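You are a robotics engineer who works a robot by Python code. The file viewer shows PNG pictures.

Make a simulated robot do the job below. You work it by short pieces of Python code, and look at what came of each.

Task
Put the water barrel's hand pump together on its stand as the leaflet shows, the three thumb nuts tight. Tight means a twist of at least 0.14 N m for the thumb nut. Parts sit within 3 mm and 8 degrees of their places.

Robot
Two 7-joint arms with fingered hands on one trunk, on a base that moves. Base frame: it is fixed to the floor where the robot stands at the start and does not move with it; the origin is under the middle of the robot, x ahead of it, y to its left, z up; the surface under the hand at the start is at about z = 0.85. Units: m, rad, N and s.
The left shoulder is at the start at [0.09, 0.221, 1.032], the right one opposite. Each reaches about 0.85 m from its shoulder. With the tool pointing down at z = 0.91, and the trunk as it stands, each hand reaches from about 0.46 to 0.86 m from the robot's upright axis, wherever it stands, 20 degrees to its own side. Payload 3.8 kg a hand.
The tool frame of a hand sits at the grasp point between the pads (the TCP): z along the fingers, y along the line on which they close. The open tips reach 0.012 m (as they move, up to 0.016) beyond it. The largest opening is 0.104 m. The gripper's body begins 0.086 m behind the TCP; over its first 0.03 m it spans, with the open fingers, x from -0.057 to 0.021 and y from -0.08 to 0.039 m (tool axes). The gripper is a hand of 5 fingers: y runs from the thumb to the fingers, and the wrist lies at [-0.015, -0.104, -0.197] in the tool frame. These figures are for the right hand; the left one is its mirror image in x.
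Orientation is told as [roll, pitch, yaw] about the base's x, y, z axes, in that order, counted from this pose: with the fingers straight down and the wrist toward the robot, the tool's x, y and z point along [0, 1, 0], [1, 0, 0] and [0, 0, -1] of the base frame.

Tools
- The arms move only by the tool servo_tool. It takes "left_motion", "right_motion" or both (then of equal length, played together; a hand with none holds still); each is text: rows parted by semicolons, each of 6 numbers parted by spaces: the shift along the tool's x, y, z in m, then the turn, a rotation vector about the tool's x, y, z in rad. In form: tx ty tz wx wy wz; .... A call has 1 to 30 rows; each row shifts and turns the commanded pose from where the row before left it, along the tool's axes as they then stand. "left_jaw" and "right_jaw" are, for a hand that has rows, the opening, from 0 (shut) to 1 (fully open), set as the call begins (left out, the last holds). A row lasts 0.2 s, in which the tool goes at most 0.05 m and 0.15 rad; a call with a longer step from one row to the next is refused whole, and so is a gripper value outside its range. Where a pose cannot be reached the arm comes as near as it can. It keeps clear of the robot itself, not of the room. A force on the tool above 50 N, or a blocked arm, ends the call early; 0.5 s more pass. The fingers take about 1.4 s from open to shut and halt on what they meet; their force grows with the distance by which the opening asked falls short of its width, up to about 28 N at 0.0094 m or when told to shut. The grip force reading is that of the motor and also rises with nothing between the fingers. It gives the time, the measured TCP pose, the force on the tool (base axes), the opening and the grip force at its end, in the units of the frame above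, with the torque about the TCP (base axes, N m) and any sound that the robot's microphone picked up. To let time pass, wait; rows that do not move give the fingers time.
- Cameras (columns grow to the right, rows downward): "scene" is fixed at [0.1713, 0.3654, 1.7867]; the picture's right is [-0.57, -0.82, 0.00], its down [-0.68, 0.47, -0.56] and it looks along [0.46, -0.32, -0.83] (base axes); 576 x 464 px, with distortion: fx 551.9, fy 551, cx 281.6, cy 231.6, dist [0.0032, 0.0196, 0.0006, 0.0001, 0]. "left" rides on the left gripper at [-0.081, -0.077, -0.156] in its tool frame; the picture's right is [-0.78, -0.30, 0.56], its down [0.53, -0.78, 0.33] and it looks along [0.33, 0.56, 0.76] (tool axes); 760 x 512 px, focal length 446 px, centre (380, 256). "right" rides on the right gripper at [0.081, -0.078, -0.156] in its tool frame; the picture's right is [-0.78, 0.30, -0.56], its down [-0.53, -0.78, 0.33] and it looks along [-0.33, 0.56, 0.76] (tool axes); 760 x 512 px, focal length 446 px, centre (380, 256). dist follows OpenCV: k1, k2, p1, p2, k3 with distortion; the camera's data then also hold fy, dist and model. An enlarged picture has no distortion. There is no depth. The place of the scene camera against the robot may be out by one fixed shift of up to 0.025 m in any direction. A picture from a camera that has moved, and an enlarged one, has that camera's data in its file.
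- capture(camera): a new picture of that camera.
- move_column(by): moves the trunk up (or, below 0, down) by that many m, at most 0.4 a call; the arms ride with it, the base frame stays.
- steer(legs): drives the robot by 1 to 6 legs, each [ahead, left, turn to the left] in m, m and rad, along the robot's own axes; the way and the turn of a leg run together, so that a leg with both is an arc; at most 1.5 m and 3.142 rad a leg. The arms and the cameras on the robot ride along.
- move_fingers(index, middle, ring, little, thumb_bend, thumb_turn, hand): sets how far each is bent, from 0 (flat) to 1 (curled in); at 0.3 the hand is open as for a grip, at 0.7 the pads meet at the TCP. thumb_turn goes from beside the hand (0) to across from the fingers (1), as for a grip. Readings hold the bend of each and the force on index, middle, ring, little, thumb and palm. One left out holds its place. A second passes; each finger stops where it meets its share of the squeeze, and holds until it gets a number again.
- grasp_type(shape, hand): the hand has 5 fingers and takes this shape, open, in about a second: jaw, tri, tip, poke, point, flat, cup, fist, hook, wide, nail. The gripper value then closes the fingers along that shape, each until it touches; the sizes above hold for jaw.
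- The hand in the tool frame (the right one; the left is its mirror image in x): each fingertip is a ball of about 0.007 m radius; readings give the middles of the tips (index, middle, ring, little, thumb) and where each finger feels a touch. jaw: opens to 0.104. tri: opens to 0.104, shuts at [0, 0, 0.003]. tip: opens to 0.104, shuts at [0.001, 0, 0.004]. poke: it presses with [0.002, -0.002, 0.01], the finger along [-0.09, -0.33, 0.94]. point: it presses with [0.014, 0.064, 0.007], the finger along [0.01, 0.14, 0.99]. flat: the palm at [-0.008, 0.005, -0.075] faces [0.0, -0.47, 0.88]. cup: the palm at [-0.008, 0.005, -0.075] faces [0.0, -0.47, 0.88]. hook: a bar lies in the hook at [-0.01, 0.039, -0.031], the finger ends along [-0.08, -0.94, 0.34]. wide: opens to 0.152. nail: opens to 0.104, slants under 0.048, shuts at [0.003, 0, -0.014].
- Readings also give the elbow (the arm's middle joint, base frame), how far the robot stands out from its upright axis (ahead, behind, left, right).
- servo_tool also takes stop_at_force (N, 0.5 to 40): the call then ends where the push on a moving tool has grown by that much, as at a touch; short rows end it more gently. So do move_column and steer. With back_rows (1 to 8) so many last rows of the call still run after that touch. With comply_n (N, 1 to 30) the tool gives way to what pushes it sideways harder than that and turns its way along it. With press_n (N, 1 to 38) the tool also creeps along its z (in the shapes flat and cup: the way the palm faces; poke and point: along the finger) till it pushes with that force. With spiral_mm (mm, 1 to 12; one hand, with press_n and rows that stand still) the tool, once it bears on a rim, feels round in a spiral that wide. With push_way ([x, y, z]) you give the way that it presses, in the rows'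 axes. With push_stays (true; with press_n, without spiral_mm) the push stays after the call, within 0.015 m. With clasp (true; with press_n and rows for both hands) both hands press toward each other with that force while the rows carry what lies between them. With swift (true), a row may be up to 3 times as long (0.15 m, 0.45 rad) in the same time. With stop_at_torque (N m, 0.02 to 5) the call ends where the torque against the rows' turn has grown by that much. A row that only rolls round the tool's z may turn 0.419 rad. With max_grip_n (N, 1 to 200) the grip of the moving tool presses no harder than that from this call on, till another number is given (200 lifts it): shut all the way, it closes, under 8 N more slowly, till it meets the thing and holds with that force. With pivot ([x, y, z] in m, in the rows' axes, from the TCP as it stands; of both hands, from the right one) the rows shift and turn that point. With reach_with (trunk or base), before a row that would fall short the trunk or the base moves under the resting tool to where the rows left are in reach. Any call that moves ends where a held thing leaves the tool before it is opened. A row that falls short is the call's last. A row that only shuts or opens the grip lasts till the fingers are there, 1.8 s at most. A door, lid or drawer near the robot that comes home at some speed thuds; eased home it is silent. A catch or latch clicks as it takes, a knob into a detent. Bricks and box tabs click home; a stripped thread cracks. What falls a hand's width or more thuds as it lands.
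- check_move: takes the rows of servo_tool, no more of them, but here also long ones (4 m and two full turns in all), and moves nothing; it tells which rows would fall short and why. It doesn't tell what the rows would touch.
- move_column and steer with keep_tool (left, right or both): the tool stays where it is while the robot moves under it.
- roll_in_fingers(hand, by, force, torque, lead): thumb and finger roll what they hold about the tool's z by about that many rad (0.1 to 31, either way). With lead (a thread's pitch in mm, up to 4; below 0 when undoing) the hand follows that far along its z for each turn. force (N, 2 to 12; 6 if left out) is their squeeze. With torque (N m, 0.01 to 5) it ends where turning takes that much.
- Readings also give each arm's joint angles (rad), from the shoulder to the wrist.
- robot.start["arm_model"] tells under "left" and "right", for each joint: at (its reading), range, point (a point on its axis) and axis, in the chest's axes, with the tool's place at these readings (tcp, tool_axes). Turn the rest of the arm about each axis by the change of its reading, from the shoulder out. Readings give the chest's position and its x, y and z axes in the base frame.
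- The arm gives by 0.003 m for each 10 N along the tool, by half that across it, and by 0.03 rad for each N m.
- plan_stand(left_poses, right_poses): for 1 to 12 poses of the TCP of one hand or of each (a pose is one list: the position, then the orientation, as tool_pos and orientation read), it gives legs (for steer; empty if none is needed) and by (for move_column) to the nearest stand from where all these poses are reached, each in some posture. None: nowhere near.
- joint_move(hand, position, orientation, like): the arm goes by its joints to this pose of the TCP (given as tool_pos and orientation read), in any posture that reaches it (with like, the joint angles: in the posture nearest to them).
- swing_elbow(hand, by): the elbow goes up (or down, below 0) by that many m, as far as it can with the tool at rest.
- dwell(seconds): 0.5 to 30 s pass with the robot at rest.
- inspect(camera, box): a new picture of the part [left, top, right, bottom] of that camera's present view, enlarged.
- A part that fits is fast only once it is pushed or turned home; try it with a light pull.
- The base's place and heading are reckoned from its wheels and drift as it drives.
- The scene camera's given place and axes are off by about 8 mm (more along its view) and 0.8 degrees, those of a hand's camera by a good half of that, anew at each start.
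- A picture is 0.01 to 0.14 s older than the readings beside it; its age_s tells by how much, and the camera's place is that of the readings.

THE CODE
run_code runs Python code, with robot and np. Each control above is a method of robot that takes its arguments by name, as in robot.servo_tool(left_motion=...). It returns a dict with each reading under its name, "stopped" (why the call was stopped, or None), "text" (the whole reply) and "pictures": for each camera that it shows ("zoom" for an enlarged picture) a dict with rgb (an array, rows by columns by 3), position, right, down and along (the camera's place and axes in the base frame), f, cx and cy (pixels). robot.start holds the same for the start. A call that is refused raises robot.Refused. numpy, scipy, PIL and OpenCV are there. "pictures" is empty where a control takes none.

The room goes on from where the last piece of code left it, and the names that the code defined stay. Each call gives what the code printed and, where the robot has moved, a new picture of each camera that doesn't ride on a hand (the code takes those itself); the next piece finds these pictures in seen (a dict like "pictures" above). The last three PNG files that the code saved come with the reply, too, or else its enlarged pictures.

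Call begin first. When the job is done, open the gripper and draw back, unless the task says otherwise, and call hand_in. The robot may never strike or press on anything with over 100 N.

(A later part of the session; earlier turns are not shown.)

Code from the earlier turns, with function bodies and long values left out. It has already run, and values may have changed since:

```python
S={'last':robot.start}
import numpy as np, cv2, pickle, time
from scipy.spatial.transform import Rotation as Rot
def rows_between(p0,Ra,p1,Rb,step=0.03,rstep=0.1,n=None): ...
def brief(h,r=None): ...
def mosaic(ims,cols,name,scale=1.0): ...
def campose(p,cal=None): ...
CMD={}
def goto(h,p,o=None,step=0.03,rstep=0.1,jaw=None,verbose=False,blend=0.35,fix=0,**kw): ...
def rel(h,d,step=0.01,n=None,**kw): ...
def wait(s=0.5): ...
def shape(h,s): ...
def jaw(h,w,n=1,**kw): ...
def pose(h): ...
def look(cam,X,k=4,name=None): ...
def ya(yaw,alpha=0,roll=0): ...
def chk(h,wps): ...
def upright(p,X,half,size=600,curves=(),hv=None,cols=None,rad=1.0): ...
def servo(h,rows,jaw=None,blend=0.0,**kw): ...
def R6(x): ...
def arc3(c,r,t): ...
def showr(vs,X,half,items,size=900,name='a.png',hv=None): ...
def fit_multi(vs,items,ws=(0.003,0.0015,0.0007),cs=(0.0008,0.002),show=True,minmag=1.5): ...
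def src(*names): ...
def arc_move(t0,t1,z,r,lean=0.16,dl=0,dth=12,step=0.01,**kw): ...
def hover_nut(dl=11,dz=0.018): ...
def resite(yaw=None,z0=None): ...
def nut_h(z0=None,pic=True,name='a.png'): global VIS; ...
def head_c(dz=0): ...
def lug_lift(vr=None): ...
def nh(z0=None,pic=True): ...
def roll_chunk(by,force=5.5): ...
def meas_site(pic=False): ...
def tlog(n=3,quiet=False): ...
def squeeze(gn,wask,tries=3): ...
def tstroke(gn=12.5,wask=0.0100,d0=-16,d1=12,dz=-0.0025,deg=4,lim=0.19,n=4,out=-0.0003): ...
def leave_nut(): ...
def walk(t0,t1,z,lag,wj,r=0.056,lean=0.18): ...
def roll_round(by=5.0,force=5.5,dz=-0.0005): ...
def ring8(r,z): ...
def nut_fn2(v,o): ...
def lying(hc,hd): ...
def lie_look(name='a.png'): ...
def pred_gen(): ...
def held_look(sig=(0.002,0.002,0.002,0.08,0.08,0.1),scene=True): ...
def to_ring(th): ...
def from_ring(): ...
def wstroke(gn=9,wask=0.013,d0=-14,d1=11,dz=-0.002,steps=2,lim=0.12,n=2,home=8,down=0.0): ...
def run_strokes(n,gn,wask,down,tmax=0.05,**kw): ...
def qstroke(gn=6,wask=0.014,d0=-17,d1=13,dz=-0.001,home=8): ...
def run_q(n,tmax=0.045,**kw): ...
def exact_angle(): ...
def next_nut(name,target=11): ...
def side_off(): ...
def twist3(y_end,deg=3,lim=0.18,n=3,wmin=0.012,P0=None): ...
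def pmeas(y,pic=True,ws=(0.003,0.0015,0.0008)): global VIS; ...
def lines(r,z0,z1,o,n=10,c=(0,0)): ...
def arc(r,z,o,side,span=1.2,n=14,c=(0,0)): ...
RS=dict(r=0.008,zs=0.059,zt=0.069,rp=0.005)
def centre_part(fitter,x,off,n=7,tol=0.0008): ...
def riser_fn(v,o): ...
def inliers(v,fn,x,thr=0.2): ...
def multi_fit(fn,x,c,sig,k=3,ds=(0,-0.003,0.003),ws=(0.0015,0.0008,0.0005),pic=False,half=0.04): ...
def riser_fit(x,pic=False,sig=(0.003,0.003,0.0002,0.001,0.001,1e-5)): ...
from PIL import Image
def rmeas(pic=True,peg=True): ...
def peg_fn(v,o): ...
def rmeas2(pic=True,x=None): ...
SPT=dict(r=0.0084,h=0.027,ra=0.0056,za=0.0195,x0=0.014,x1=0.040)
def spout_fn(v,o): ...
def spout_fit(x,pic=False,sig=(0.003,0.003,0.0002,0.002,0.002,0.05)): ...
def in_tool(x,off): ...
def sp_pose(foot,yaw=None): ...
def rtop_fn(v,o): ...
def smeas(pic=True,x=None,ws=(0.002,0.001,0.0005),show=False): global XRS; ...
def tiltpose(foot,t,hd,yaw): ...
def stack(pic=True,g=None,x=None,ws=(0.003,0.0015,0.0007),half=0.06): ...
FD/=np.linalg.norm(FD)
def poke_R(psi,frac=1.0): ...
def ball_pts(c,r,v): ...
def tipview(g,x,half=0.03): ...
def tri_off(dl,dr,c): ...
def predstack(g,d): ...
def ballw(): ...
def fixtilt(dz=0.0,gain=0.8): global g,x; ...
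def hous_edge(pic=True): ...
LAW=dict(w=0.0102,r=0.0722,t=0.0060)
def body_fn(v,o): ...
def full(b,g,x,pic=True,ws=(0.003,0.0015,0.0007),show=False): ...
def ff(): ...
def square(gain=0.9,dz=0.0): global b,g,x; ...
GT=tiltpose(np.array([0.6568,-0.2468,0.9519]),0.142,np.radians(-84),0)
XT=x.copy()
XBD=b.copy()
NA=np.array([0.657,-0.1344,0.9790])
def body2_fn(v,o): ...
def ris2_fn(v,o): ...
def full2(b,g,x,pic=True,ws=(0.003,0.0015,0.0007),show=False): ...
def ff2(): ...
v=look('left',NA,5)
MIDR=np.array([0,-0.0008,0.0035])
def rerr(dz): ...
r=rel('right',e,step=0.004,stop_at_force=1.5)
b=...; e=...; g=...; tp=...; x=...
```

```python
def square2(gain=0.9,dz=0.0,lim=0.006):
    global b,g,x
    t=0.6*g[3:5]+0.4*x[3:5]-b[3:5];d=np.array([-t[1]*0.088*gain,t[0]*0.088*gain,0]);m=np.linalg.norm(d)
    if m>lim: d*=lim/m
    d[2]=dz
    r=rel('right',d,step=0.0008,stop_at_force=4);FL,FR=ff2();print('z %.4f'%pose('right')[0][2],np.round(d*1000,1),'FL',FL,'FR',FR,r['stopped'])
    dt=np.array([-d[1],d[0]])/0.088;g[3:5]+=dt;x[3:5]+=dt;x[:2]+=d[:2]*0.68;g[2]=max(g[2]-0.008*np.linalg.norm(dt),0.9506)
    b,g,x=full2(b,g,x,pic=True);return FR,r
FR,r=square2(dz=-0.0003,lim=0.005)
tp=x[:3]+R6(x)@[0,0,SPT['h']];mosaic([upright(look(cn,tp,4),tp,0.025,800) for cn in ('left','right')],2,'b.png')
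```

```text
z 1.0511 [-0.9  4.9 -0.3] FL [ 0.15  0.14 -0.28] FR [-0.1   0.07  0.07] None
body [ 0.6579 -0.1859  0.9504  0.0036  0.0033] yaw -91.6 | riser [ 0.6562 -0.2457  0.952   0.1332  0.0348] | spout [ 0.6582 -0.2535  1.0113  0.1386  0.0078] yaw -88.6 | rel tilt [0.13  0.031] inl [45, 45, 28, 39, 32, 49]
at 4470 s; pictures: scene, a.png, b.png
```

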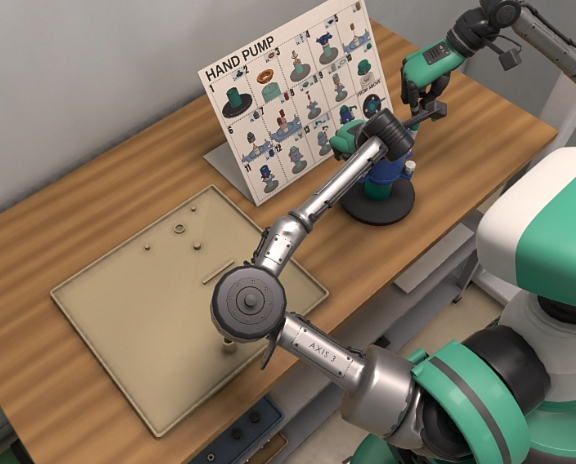

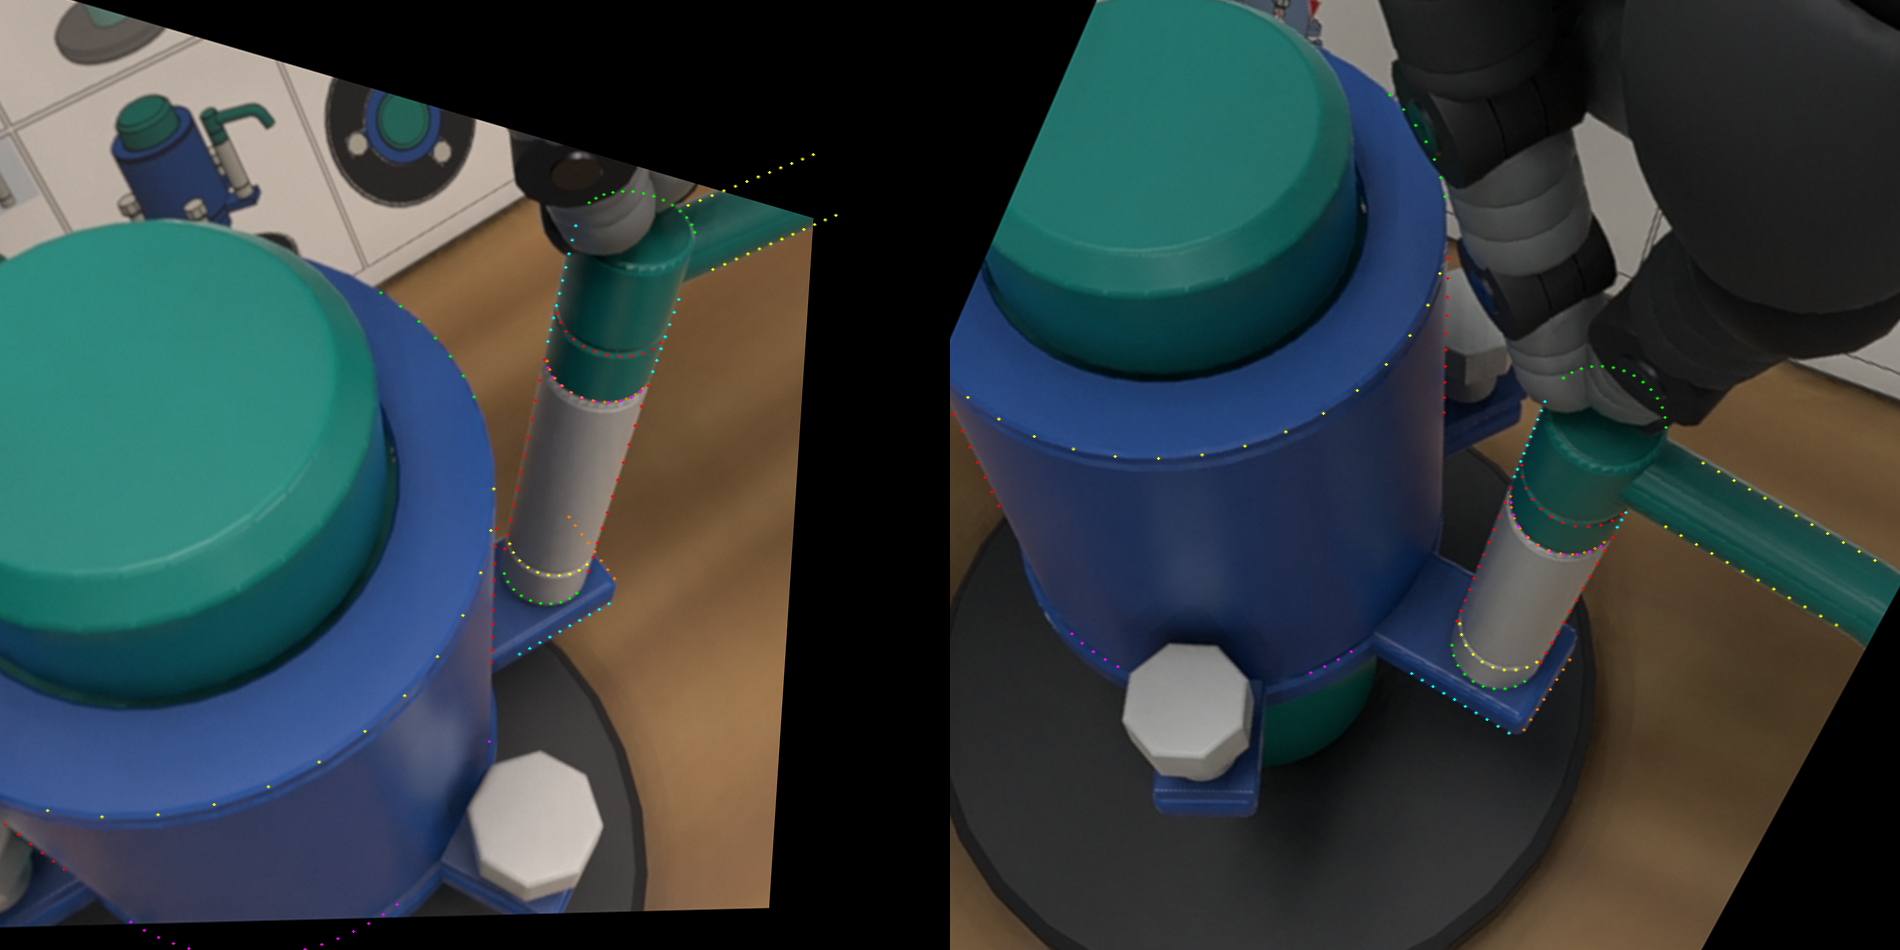

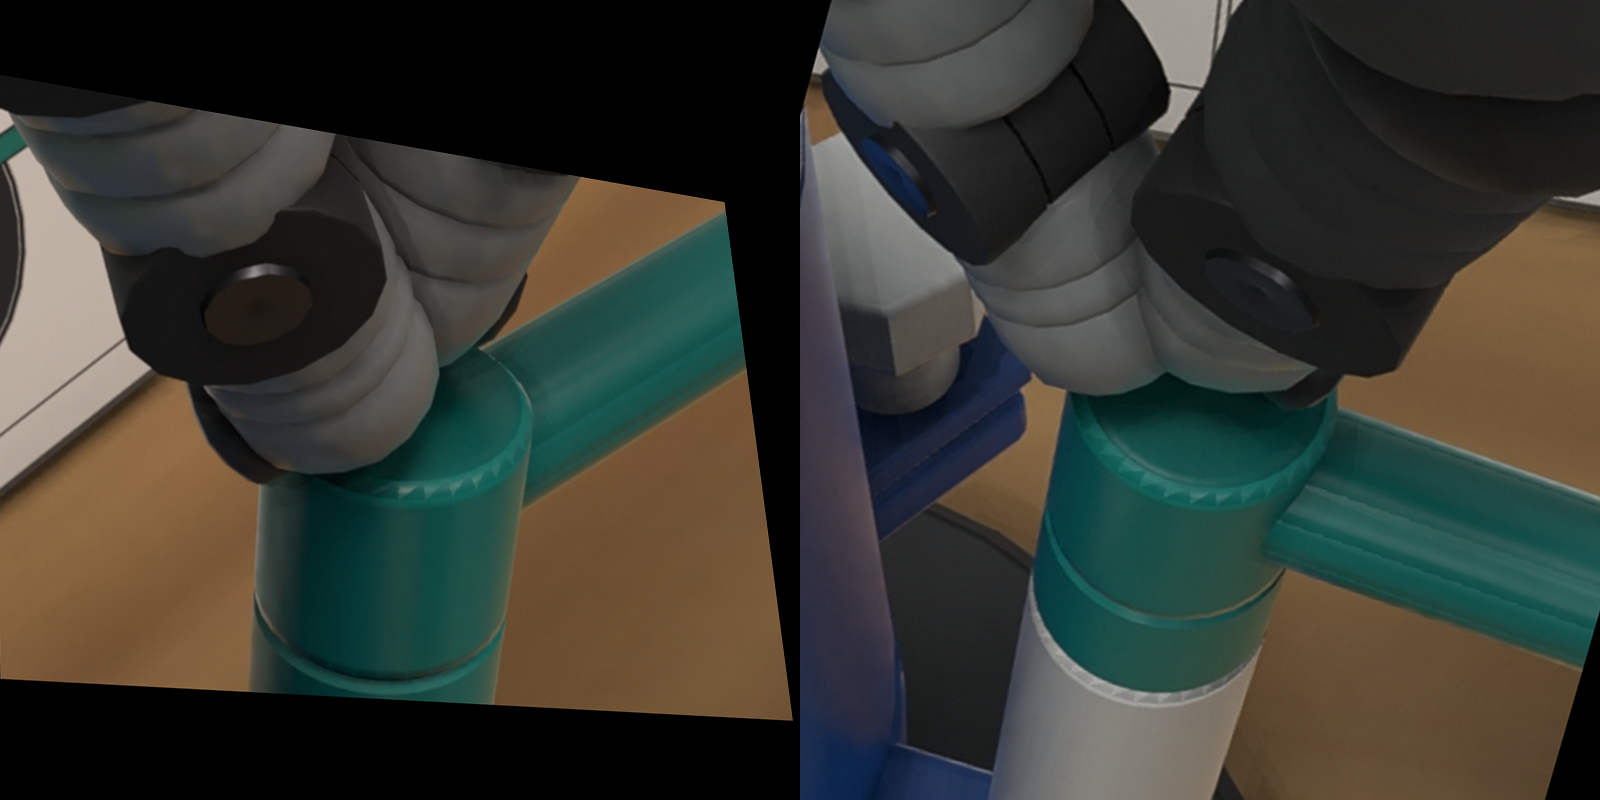

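```python
import subprocess
print(subprocess.run("grep -h -A14 -E '^def (rel|goto|cmd_reset|cmd_blend)\\(' lib*.py | tail -75",shell=True,capture_output=True,text=True).stdout)
r=rel('right',[0.0002,-0.0017,0.001],step=0.001);wait()
for i in range(4):
    FL,FR=ff2();print('z %.4f'%pose('left')[0][2],FL,FR)
    if FL[2]>0.55: break
    r=rel('left',[0,0,-0.0007],step=0.0004)
b,g,x=full2(b,g,x,pic=False,ws=(0.002,0.001,0.0007))
tp=x[:3]+R6(x)@[0,0,SPT['h']];mosaic([upright(look(cn,tp,4),tp,0.025,800) for cn in ('left','right')],2,'b.png')
```

```text
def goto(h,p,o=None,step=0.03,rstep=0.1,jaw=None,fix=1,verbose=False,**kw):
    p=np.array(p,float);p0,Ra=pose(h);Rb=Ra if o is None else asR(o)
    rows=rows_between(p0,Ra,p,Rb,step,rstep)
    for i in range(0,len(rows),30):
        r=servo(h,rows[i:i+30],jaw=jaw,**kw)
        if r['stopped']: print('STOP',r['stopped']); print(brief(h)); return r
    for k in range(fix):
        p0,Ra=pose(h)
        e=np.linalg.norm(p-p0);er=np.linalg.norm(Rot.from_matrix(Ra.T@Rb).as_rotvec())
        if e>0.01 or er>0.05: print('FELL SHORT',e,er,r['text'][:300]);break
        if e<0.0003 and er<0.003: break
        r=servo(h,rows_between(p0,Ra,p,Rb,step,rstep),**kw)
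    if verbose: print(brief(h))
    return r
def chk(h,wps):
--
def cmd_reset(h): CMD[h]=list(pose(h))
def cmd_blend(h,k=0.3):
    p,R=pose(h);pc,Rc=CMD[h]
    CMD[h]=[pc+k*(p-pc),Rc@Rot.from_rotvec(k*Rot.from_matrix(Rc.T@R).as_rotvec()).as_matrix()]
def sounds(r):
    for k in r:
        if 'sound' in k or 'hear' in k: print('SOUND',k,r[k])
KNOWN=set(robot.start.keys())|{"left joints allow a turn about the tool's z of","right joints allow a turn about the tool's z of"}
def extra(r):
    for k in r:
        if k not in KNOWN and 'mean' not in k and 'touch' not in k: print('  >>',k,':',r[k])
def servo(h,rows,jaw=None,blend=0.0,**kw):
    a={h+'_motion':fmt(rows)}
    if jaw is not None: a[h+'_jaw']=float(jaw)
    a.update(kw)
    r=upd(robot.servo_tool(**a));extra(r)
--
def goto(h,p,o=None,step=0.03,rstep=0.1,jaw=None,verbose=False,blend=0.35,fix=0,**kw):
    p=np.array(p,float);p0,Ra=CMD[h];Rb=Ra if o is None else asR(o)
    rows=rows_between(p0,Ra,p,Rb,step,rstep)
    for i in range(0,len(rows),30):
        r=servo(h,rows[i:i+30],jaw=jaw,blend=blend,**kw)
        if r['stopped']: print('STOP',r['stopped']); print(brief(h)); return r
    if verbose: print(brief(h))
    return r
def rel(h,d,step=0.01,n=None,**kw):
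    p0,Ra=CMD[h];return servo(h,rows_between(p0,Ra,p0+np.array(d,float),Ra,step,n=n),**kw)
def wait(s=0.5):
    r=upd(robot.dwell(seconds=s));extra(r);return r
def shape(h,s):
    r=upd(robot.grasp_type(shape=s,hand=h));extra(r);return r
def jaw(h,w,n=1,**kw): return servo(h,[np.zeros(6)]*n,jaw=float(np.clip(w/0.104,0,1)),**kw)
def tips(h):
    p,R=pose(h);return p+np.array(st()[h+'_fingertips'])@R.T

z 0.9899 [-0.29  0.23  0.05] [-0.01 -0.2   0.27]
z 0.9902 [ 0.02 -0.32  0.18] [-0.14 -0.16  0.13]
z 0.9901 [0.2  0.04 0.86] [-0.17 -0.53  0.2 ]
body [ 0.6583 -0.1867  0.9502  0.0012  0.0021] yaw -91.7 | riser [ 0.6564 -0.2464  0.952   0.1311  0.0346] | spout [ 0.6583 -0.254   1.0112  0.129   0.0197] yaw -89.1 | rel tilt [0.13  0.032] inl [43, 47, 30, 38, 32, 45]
at 4481 s; pictures: scene, b.png
```

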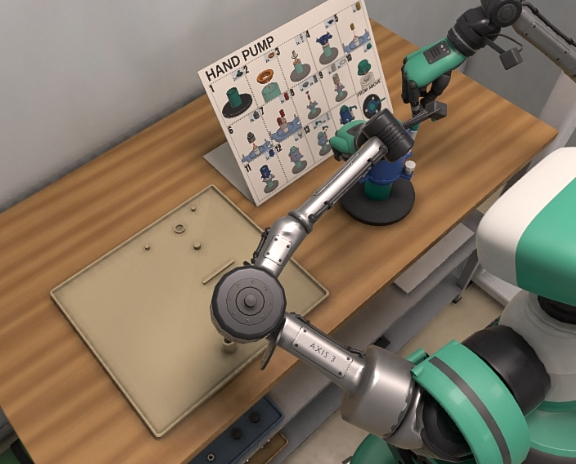

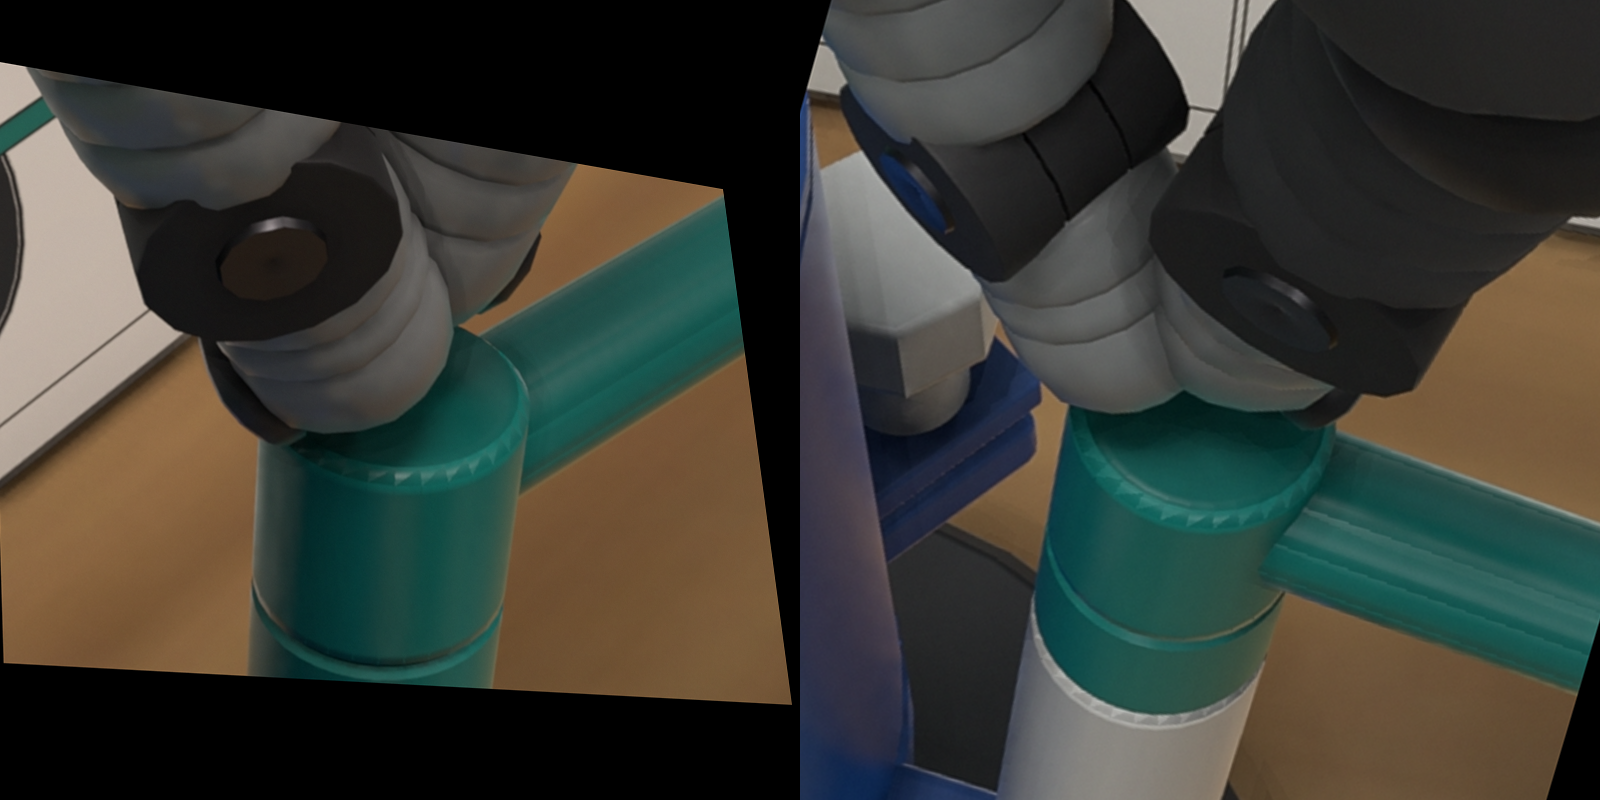

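```python
for i in range(5):
    r=rel('right',[0.0002,0,-0.0008],step=0.0004);FL,FR=ff2();print('z %.4f'%pose('right')[0][2],FL,FR)
    if FR[2]>0.8: break
def square3(gain=0.9,lim=0.005,pn=2,n=10):
    global b,g,x
    t=0.7*g[3:5]+0.3*x[3:5]-b[3:5];d=np.array([-t[1]*0.088*gain,t[0]*0.088*gain,0]);m=np.linalg.norm(d)
    if m>lim: d*=lim/m
    p0,Ra=CMD['right'];rows=[np.zeros(6)]*2+list(rows_between(p0,Ra,p0+d,Ra,0.01,n=n))+[np.zeros(6)]*2
    r=servo('right',rows,press_n=pn);CMD['right'][0]=np.r_[CMD['right'][0][:2],pose('right')[0][2]];FL,FR=ff2();print('z %.4f'%pose('right')[0][2],np.round(d*1000,1),'FL',FL,'FR',FR,r['stopped'])
    dt=np.array([-d[1],d[0]])/0.088;g[3:5]+=dt;x[3:5]+=dt;x[:2]+=d[:2]*0.68;g[2]=max(g[2]-0.008*np.linalg.norm(dt),0.9506)
    b,g,x=full2(b,g,x,pic=True);return FR,r
FR,r=square3()
tp=x[:3]+R6(x)@[0,0,SPT['h']];mosaic([upright(look(cn,tp,4),tp,0.025,800) for cn in ('left','right')],2,'b.png')
```

```text
z 1.0528 [0.3  0.24 0.96] [-0.28 -0.13 -0.04]
z 1.0504 [-0.01 -0.1   0.89] [ 0.24 -0.29 -0.06]
z 1.0506 [0.08 0.29 0.65] [-0.24 -0.09  0.1 ]
z 1.0490 [ 0.3  -0.27  3.09] [0.73 0.3  3.78]
z 1.0501 [-1.1  4.9  0. ] FL [0.04 0.07 2.4 ] FR [ 0.03 -0.09  1.6 ] None
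body [ 0.6587 -0.1865  0.9502  0.0024  0.0031] yaw -92.1 | riser [ 0.6566 -0.2461  0.9517  0.1055 -0.011 ] | spout [ 0.6558 -0.2523  1.0111  0.1043  0.0023] yaw -90.5 | rel tilt [ 0.103 -0.014] inl [44, 45, 29, 38, 27, 42]
at 4498 s; pictures: scene, a.png, b.png
```

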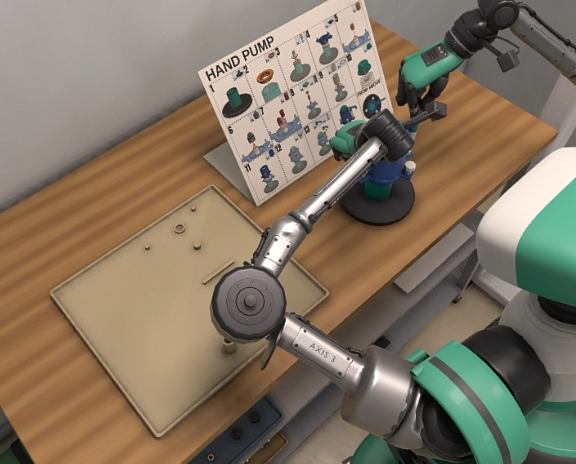

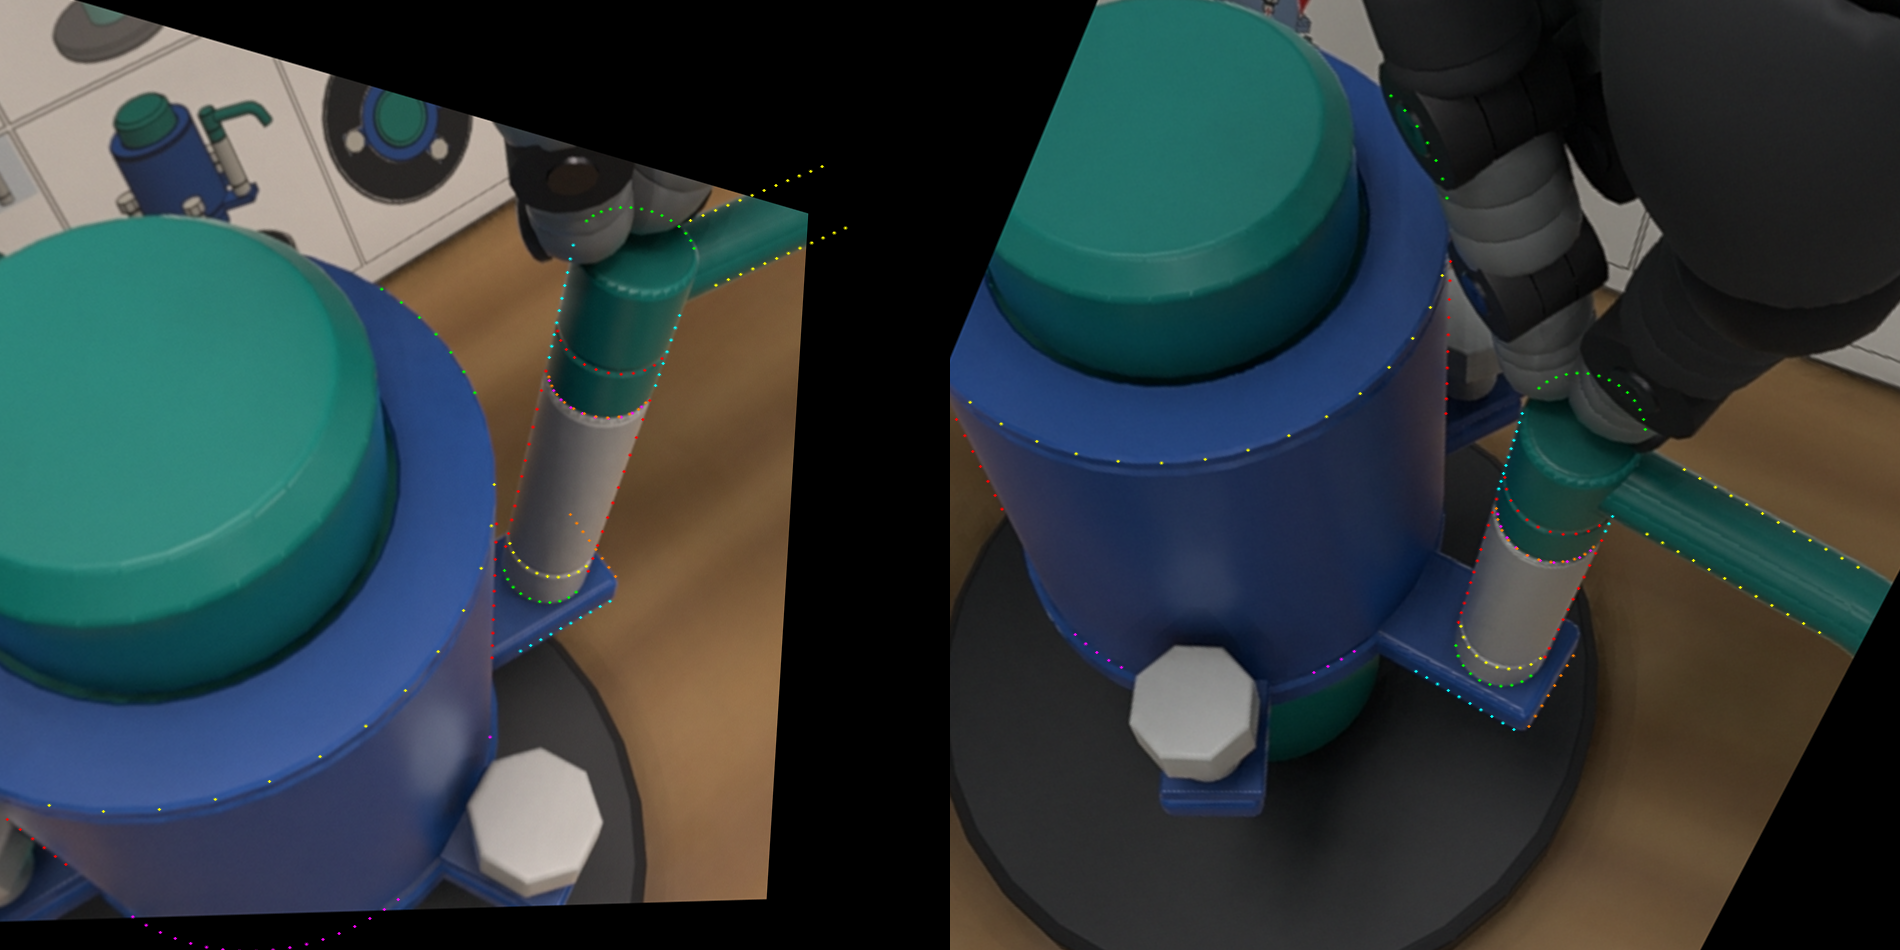

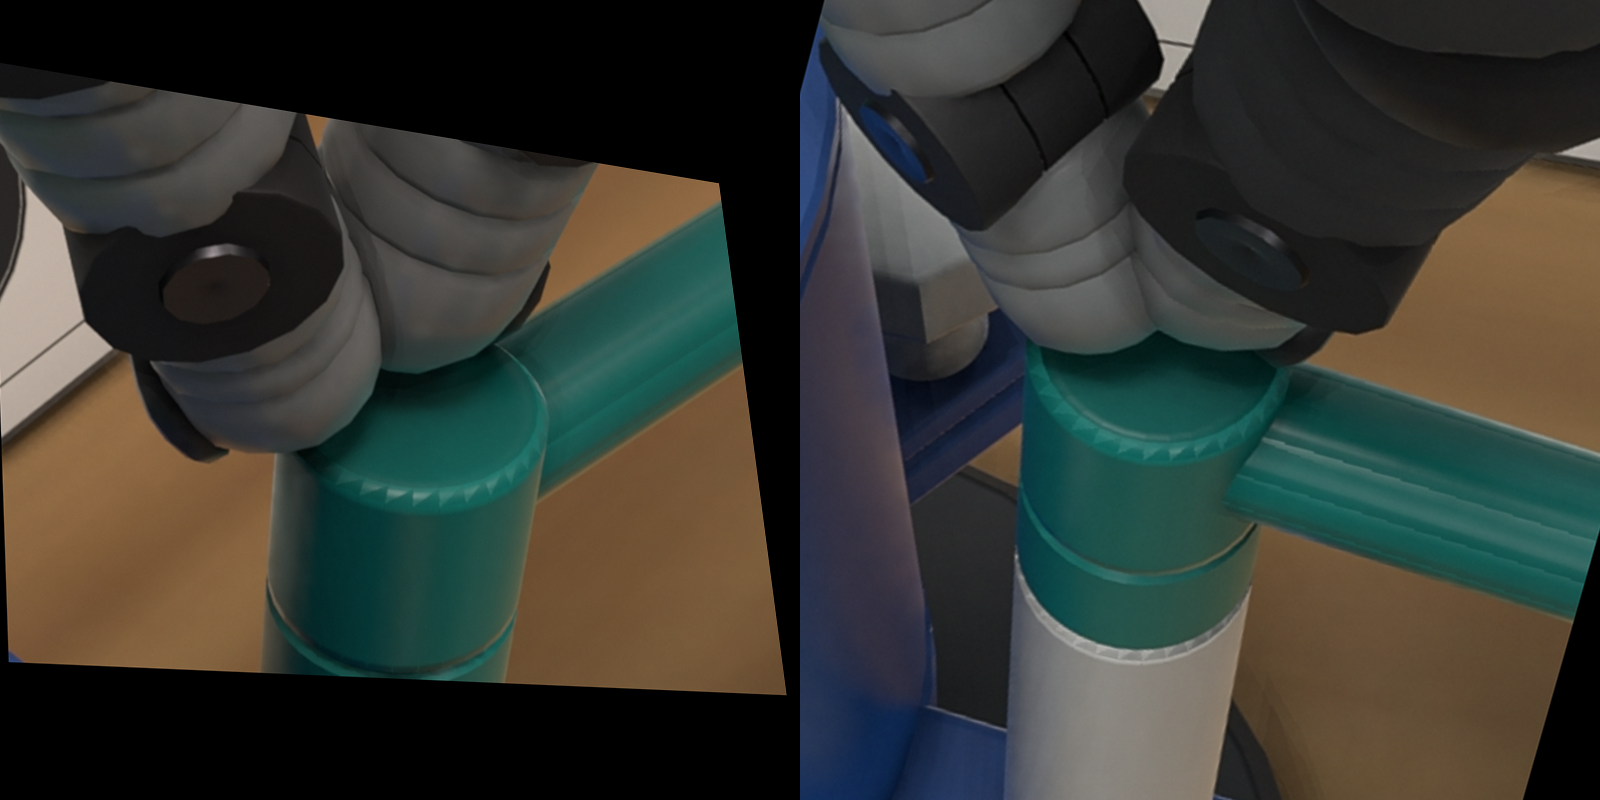

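```python
r=rel('right',[0.0005,-0.002,0.004],step=0.001);r=rel('right',[0,-0.002,0.018],step=0.004);print(ff2())
shape('right','poke');jaw('right',0.104,max_grip_n=200);r=wait();print(np.round(np.array(r['right_fingertips'])*1000,1),r['right_bend'])
FDR=FD*[-1,1,1];BCR=np.array([0.0024,0.0009,0.0038])
R=ya(np.radians(68));a=R@FDR;ax=np.cross(a,[0,0,-1.]);RPR=Rot.from_rotvec(ax/np.linalg.norm(ax)*np.arcsin(np.linalg.norm(ax))).as_matrix()@R
g=tiltpose(np.array([0.6565,-0.246,0.952]),0.135,np.radians(-82),0);x=tiltpose(g[:3]+R6(g)@[0,0,0.0598],0.135,np.radians(-82),np.radians(-89.5))
b,g,x=full2(b,g,x,pic=False);tp=x[:3]+R6(x)@[0,0,SPT['h']]
print(chk('right',[(tp+[0,0,0.025]-RPR@BCR,RPR),(tp+[0,0,0.005]-RPR@BCR,RPR),(tp+[0,0.02,0.0]-RPR@BCR,RPR)]))
r=goto('right',tp+[0,0,0.022]-RPR@BCR,RPR,step=0.004,rstep=0.05,stop_at_force=1.5);wait();print(brief('right'),ff2())
b,g,x=full2(b,g,x,pic=False);tp=x[:3]+R6(x)@[0,0,SPT['h']]
def rtip(pic=True):
    r=wait();p,R=pose('right');t=np.array(r['right_fingertips'][0]);bc=p+R@t+S['vr']['dv'][:3];tp=x[:3]+R6(x)@[0,0,SPT['h']]
    print('ball - top',np.round((bc-tp)*1000,1),'tip',np.round(t*1000,1),'ff',r['right_finger forces'])
    if pic:
        a=np.linspace(0,2*np.pi,24,endpoint=False);ring=x[:3]+np.c_[0.008*np.cos(a),0.008*np.sin(a),0*a+SPT['h']]@R6(x).T;vs=[look(cn,tp,4) for cn in ('left','right')]
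        vs[0]['dv']=S['vl']['dv'].copy();vs[1]['dv']=S['vr']['dv'].copy()
        mosaic([upright(v,tp,0.03,800,[ball_pts(bc,0.007,v),ring]) for v in vs],2,'b.png')
    return bc-tp
e=rtip()
```

```text
(array([0.23, 0.28, 2.22]), array([-0.21,  0.21,  0.43]))
[[  1.7   0.1   2.3]
 [ -8.9  -3.5 -47.5]
 [-25.3  -7.2 -55.2]
 [-36.9  -8.9 -61.1]
 [  5.9  -3.1 -40.9]] [0.71, 0.93, 0.95, 0.96, 1.0, 1.0]
body [ 0.6586 -0.1867  0.9502 -0.0003  0.0021] yaw -92.2 | riser [ 0.6563 -0.2463  0.952   0.13    0.0237] | spout [ 0.6575 -0.2538  1.0116  0.1385  0.0181] yaw -89.6 | rel tilt [0.13  0.022] inl [45, 52, 31, 35, 41, 52]
every row is in reach
right pos [ 0.6613 -0.2623  1.0636] rpy [ 0.092 -0.336  1.165] F [0.6, 0.2, 0.5] T [0.0, 0.04, 0.0] w 0.0000 grip 0.0 ff [0.0, 0.0, 0.0, 0.0, 0.1, 0.0] stop=None (array([0.07, 0.3 , 1.97]), array([-0.06, -0.13, -0.03]))
body [ 0.6587 -0.1871  0.9501 -0.0053 -0.0019] yaw -92.6 | riser [ 0.6564 -0.2468  0.952   0.124   0.021 ] | spout [ 0.6574 -0.2542  1.0113  0.1218  0.02  ] yaw -90.6 | rel tilt [0.129 0.023] inl [47, 49, 30, 38, 39, 41]
ball - top [ 1.4 -1.6 22.3] tip [1.7 0.1 2.3] ff [0.0, 0.0, 0.1, 0.1, 0.0, 0.0]
at 4508 s; pictures: scene, b.png
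```

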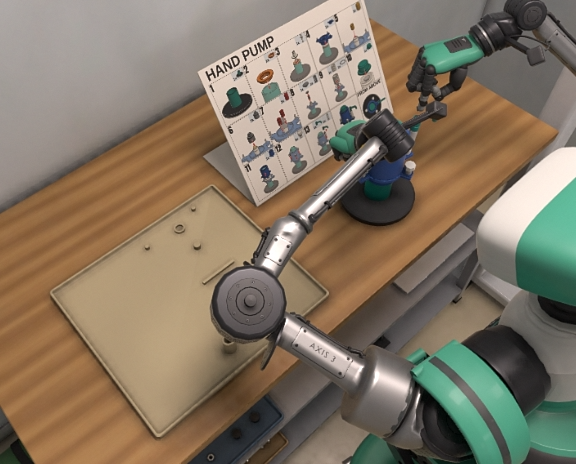

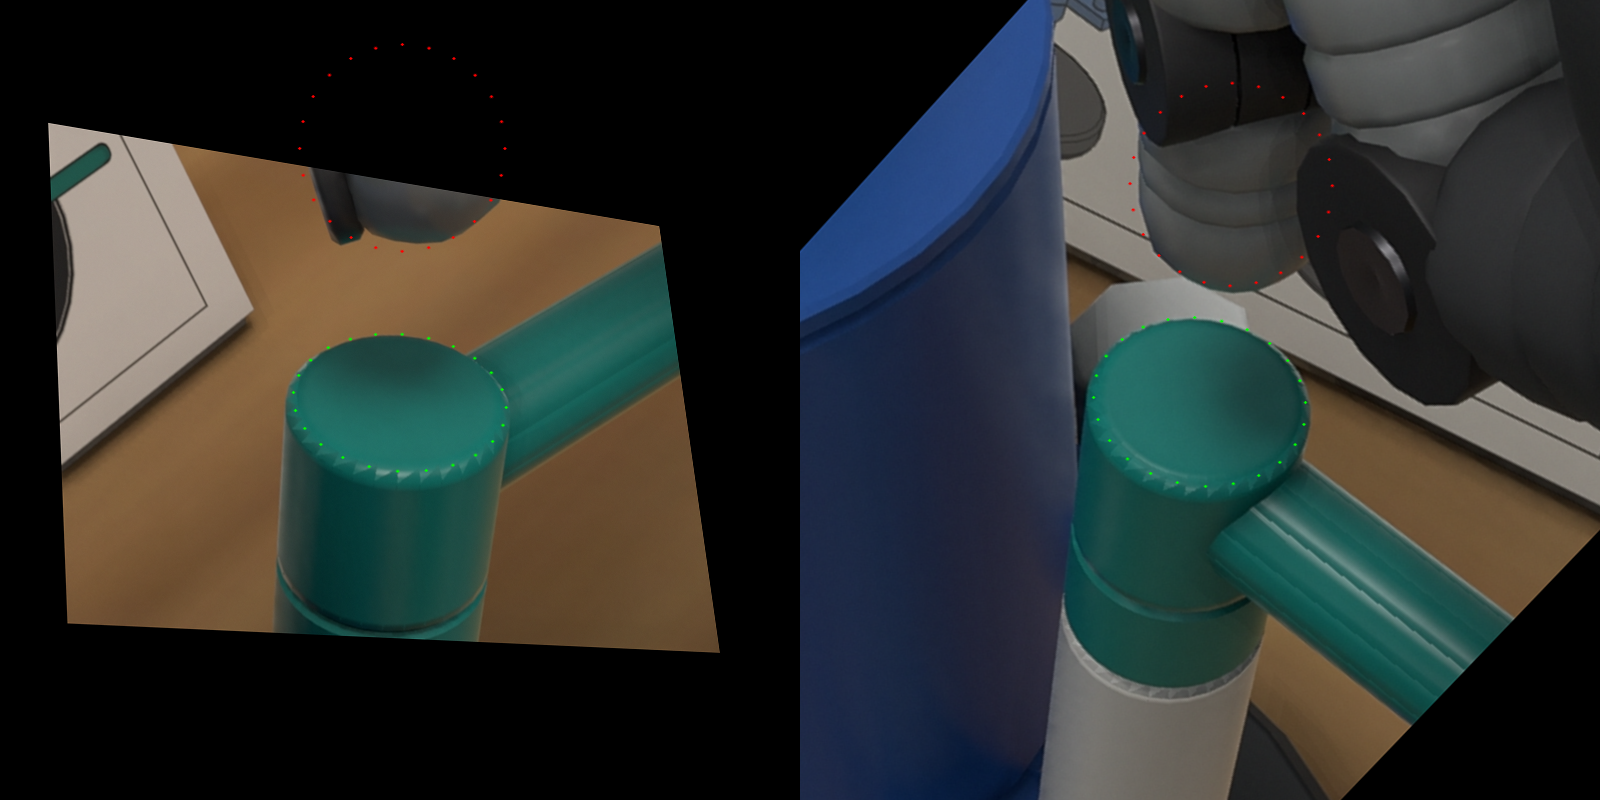

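```python
R=ya(np.radians(68));f_=np.array([-0.06,-np.sin(0.58),np.cos(0.58)]);f_/=np.linalg.norm(f_);a=R@f_;ax=np.cross(a,[0,0,-1.]);RPR=Rot.from_rotvec(ax/np.linalg.norm(ax)*np.arcsin(np.linalg.norm(ax))).as_matrix()@R
t_=chk('right',[(tp+[0,0,0.022]-RPR@BCR,RPR),(tp+[0,0,0.005]-RPR@BCR,RPR),(tp+[0,0.02,0.0]-RPR@BCR,RPR)]);print(t_)
if t_=='every row is in reach':
    r=goto('right',tp+[-0.001,0.001,0.020]-RPR@BCR,RPR,step=0.004,rstep=0.04,stop_at_force=1.5);wait();print(brief('right'),ff2())
    for i in range(4):
        b,g,x=full2(b,g,x,pic=True);e=np.array([0,0.0005,0.0115])-rtip(pic=False)
        if (np.linalg.norm(e[:2])<0.001 and abs(e[2])<0.002) or i==3: break
        rel('right',e*0.85,step=0.002,stop_at_force=1.5);wait()
    e=rtip();print(ff2())
```

```text
every row is in reach
right pos [ 0.6599 -0.2634  1.059 ] rpy [ 0.07  -0.579  1.169] F [0.4, 0.9, 0.5] T [0.01, 0.0, 0.02] w 0.0000 grip 0.1 ff [0.0, 0.0, 0.0, 0.0, 0.0, 0.1] stop=None (array([-0.11,  0.14,  1.64]), array([-0.08, -0.16, -0.15]))
body [ 0.6587 -0.1873  0.9502 -0.0057 -0.0032] yaw -92.6 | riser [ 0.6564 -0.2471  0.9522  0.121   0.0182] | spout [ 0.6573 -0.2543  1.0114  0.13    0.0225] yaw -90.5 | rel tilt [0.127 0.021] inl [48, 40, 32, 39, 42, 43]
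ball - top [ 0.  -1.1 18.7] tip [1.7 0.1 2.3] ff [0.1, 0.0, 0.0, 0.0, 0.1, 0.1]
body [ 0.6582 -0.1875  0.9502 -0.006  -0.0018] yaw -92.6 | riser [ 0.6558 -0.2472  0.9522  0.1216  0.0219] | spout [ 0.657  -0.2544  1.0114  0.1307  0.0259] yaw -90.4 | rel tilt [0.128 0.024] inl [47, 33, 31, 40, 36, 42]
ball - top [ 0.7  0.5 14. ] tip [1.7 0.1 2.3] ff [0.0, 0.0, 0.0, 0.1, 0.1, 0.0]
body [ 0.6585 -0.1875  0.9503 -0.0063 -0.0021] yaw -92.7 | riser [ 0.6562 -0.2472  0.9523  0.122   0.0217] | spout [ 0.6574 -0.2544  1.0113  0.1252  0.0259] yaw -90.5 | rel tilt [0.128 0.024] inl [44, 37, 31, 34, 35, 34]
ball - top [-0.7 -0.1 12. ] tip [1.7 0.1 2.3] ff [0.1, 0.1, 0.0, 0.0, 0.0, 0.0]
ball - top [-0.7 -0.1 12. ] tip [1.7 0.1 2.3] ff [0.1, 0.0, 0.0, 0.0, 0.1, 0.0]
(array([0.17, 0.06, 1.78]), array([ 0.07,  0.25, -0.04]))
at 4517 s; pictures: scene, a.png, b.png
```

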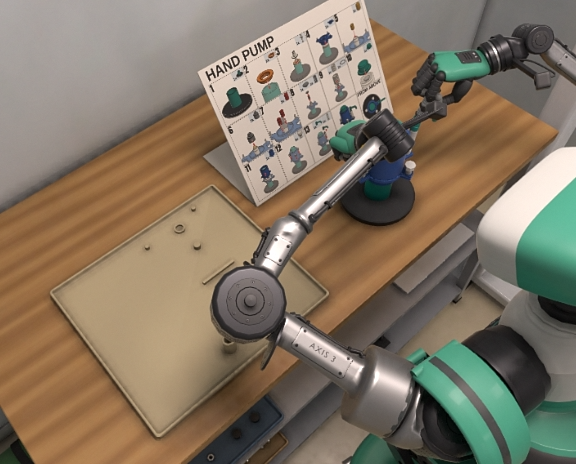

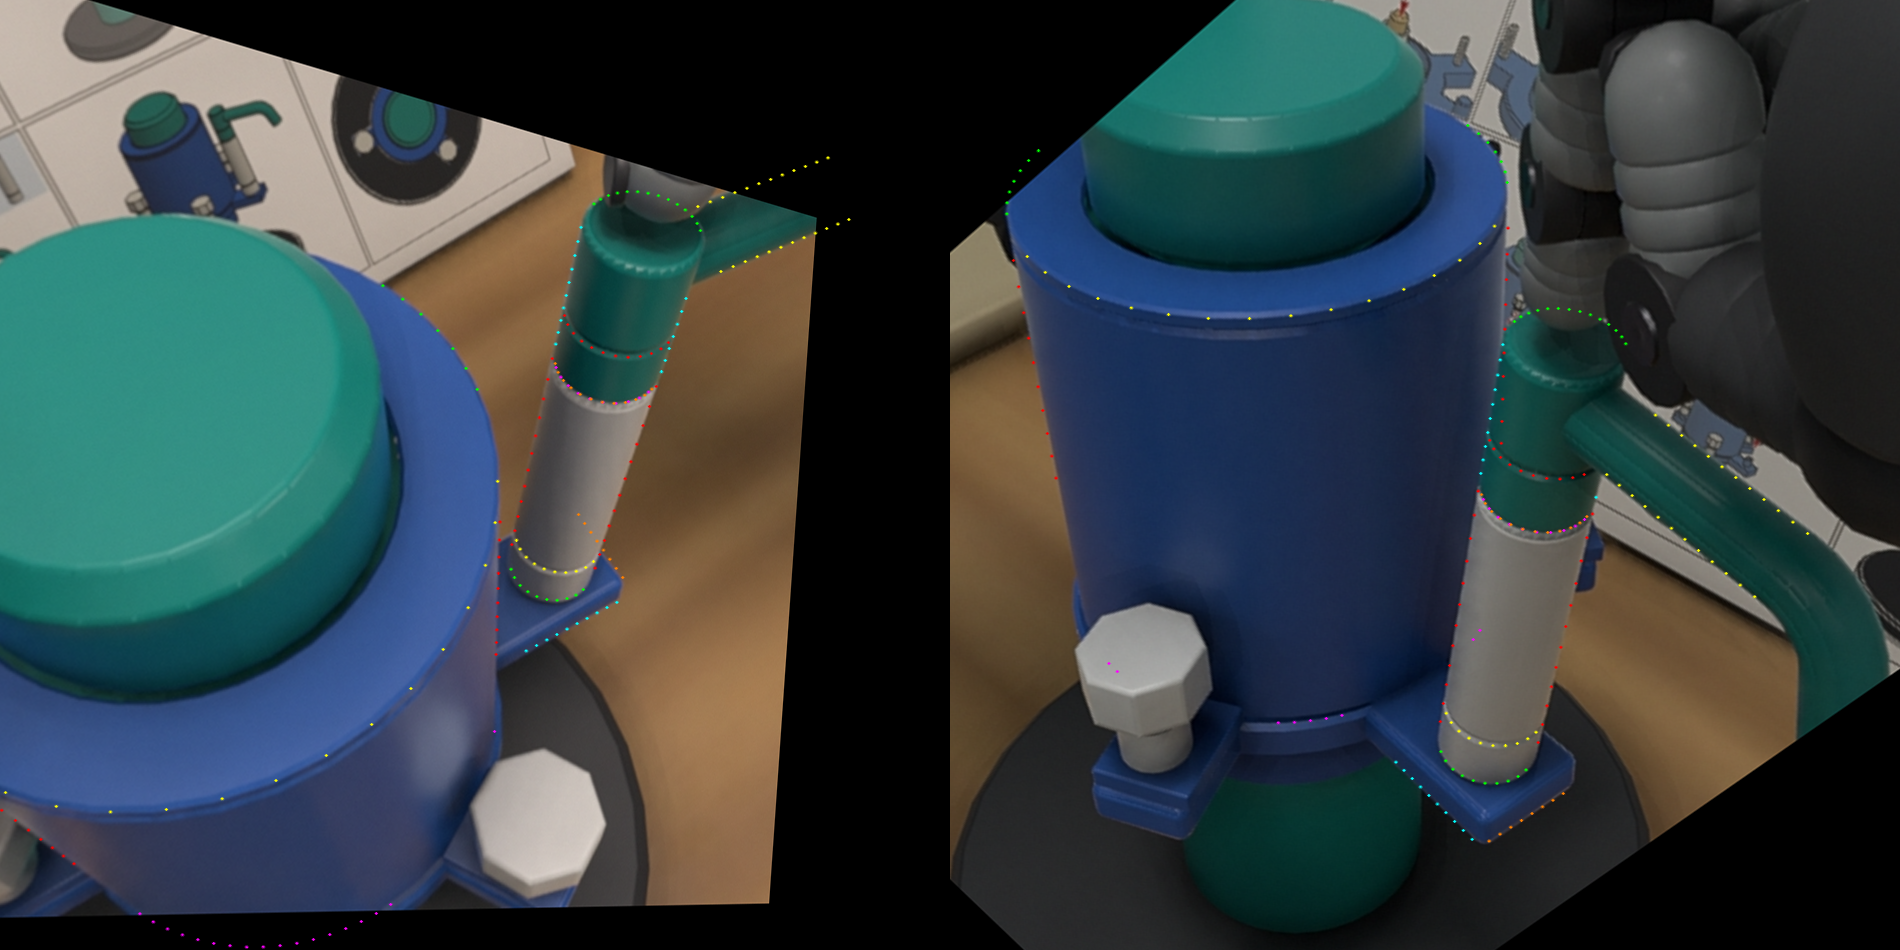

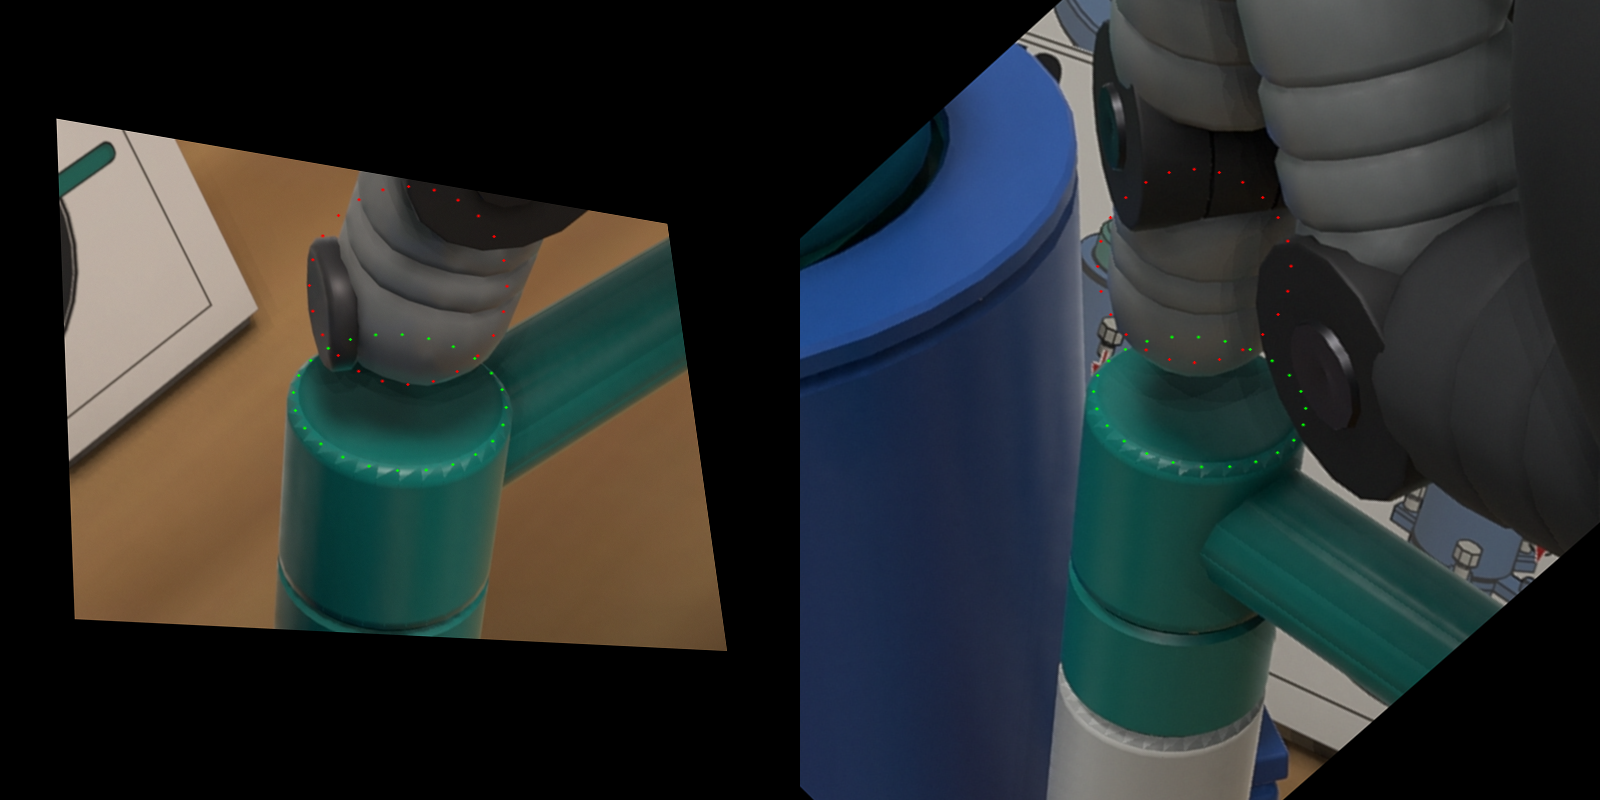

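```python
r=rel('right',[0.0011,0.0007,-0.003],step=0.001,stop_at_force=1.5)
for i in range(6):
    r=rel('right',[0,0,-0.0007],step=0.0004);r=wait();print('z %.4f'%pose('right')[0][2],r['right_finger forces'][0],r['left_mean force'],r['right_mean force'])
    if r['right_finger forces'][0]>0.4 or r['right_mean force'][2]>0.8: break
def square3(gain=0.9,lim=0.005,pn=1.5,n=10):
    global b,g,x
    t=0.7*g[3:5]+0.3*x[3:5]-b[3:5];d=np.array([-t[1]*0.088*gain,t[0]*0.088*gain,0]);m=np.linalg.norm(d)
    if m>lim: d*=lim/m
    p0,Ra=CMD['right'];rows=[np.zeros(6)]*2+list(rows_between(p0,Ra,p0+d,Ra,0.01,n=n))+[np.zeros(6)]*2
    r=servo('right',rows,press_n=pn,push_way=[float(k) for k in Ra.T@[0,0,-1.]]);CMD['right'][0]=np.r_[CMD['right'][0][:2],pose('right')[0][2]];FL,FR=ff2();print('z %.4f'%pose('right')[0][2],np.round(d*1000,1),'FL',FL,'FR',FR,r['stopped'])
    dt=0.5*np.array([-d[1],d[0]])/0.088;g[3:5]+=dt;x[3:5]+=dt;x[:2]+=d[:2]*0.34;g[2]=max(g[2]-0.008*np.linalg.norm(dt),0.9506)
    b,g,x=full2(b,g,x,pic=True);return FR,r
FR,r=square3();e=rtip()
```

```text
z 1.0481 0.2 [-0.35, 0.03, 1.53] [0.25, 0.2, 0.18]
z 1.0490 0.0 [0.39, -0.03, 2.15] [0.19, 0.11, -0.1]
z 1.0481 0.4 [0.11, 0.31, 1.93] [0.24, 0.18, 0.34]
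z 1.0474 0.5 [-0.21, -0.06, 2.05] [0.18, 0.33, 0.58]
z 1.0469 [-1.   4.9  0. ] FL [ 0.11 -0.04  2.  ] FR [0.03 0.23 1.  ] None
body [ 0.6586 -0.1877  0.9506 -0.0016 -0.0032] yaw -92.4 | riser [ 0.6565 -0.2474  0.9517  0.0351  0.0052] | spout [ 0.6567 -0.2493  1.0111  0.0498 -0.0014] yaw -89.5 | rel tilt [0.037 0.008] inl [47, 30, 32, 36, 37, 37]
ball - top [-2.3  1.1  5.9] tip [2.8 2.3 3.9] ff [1.0, 0.0, 0.2, 0.0, 0.0, 0.0]
at 4528 s; pictures: scene, a.png, b.png
```

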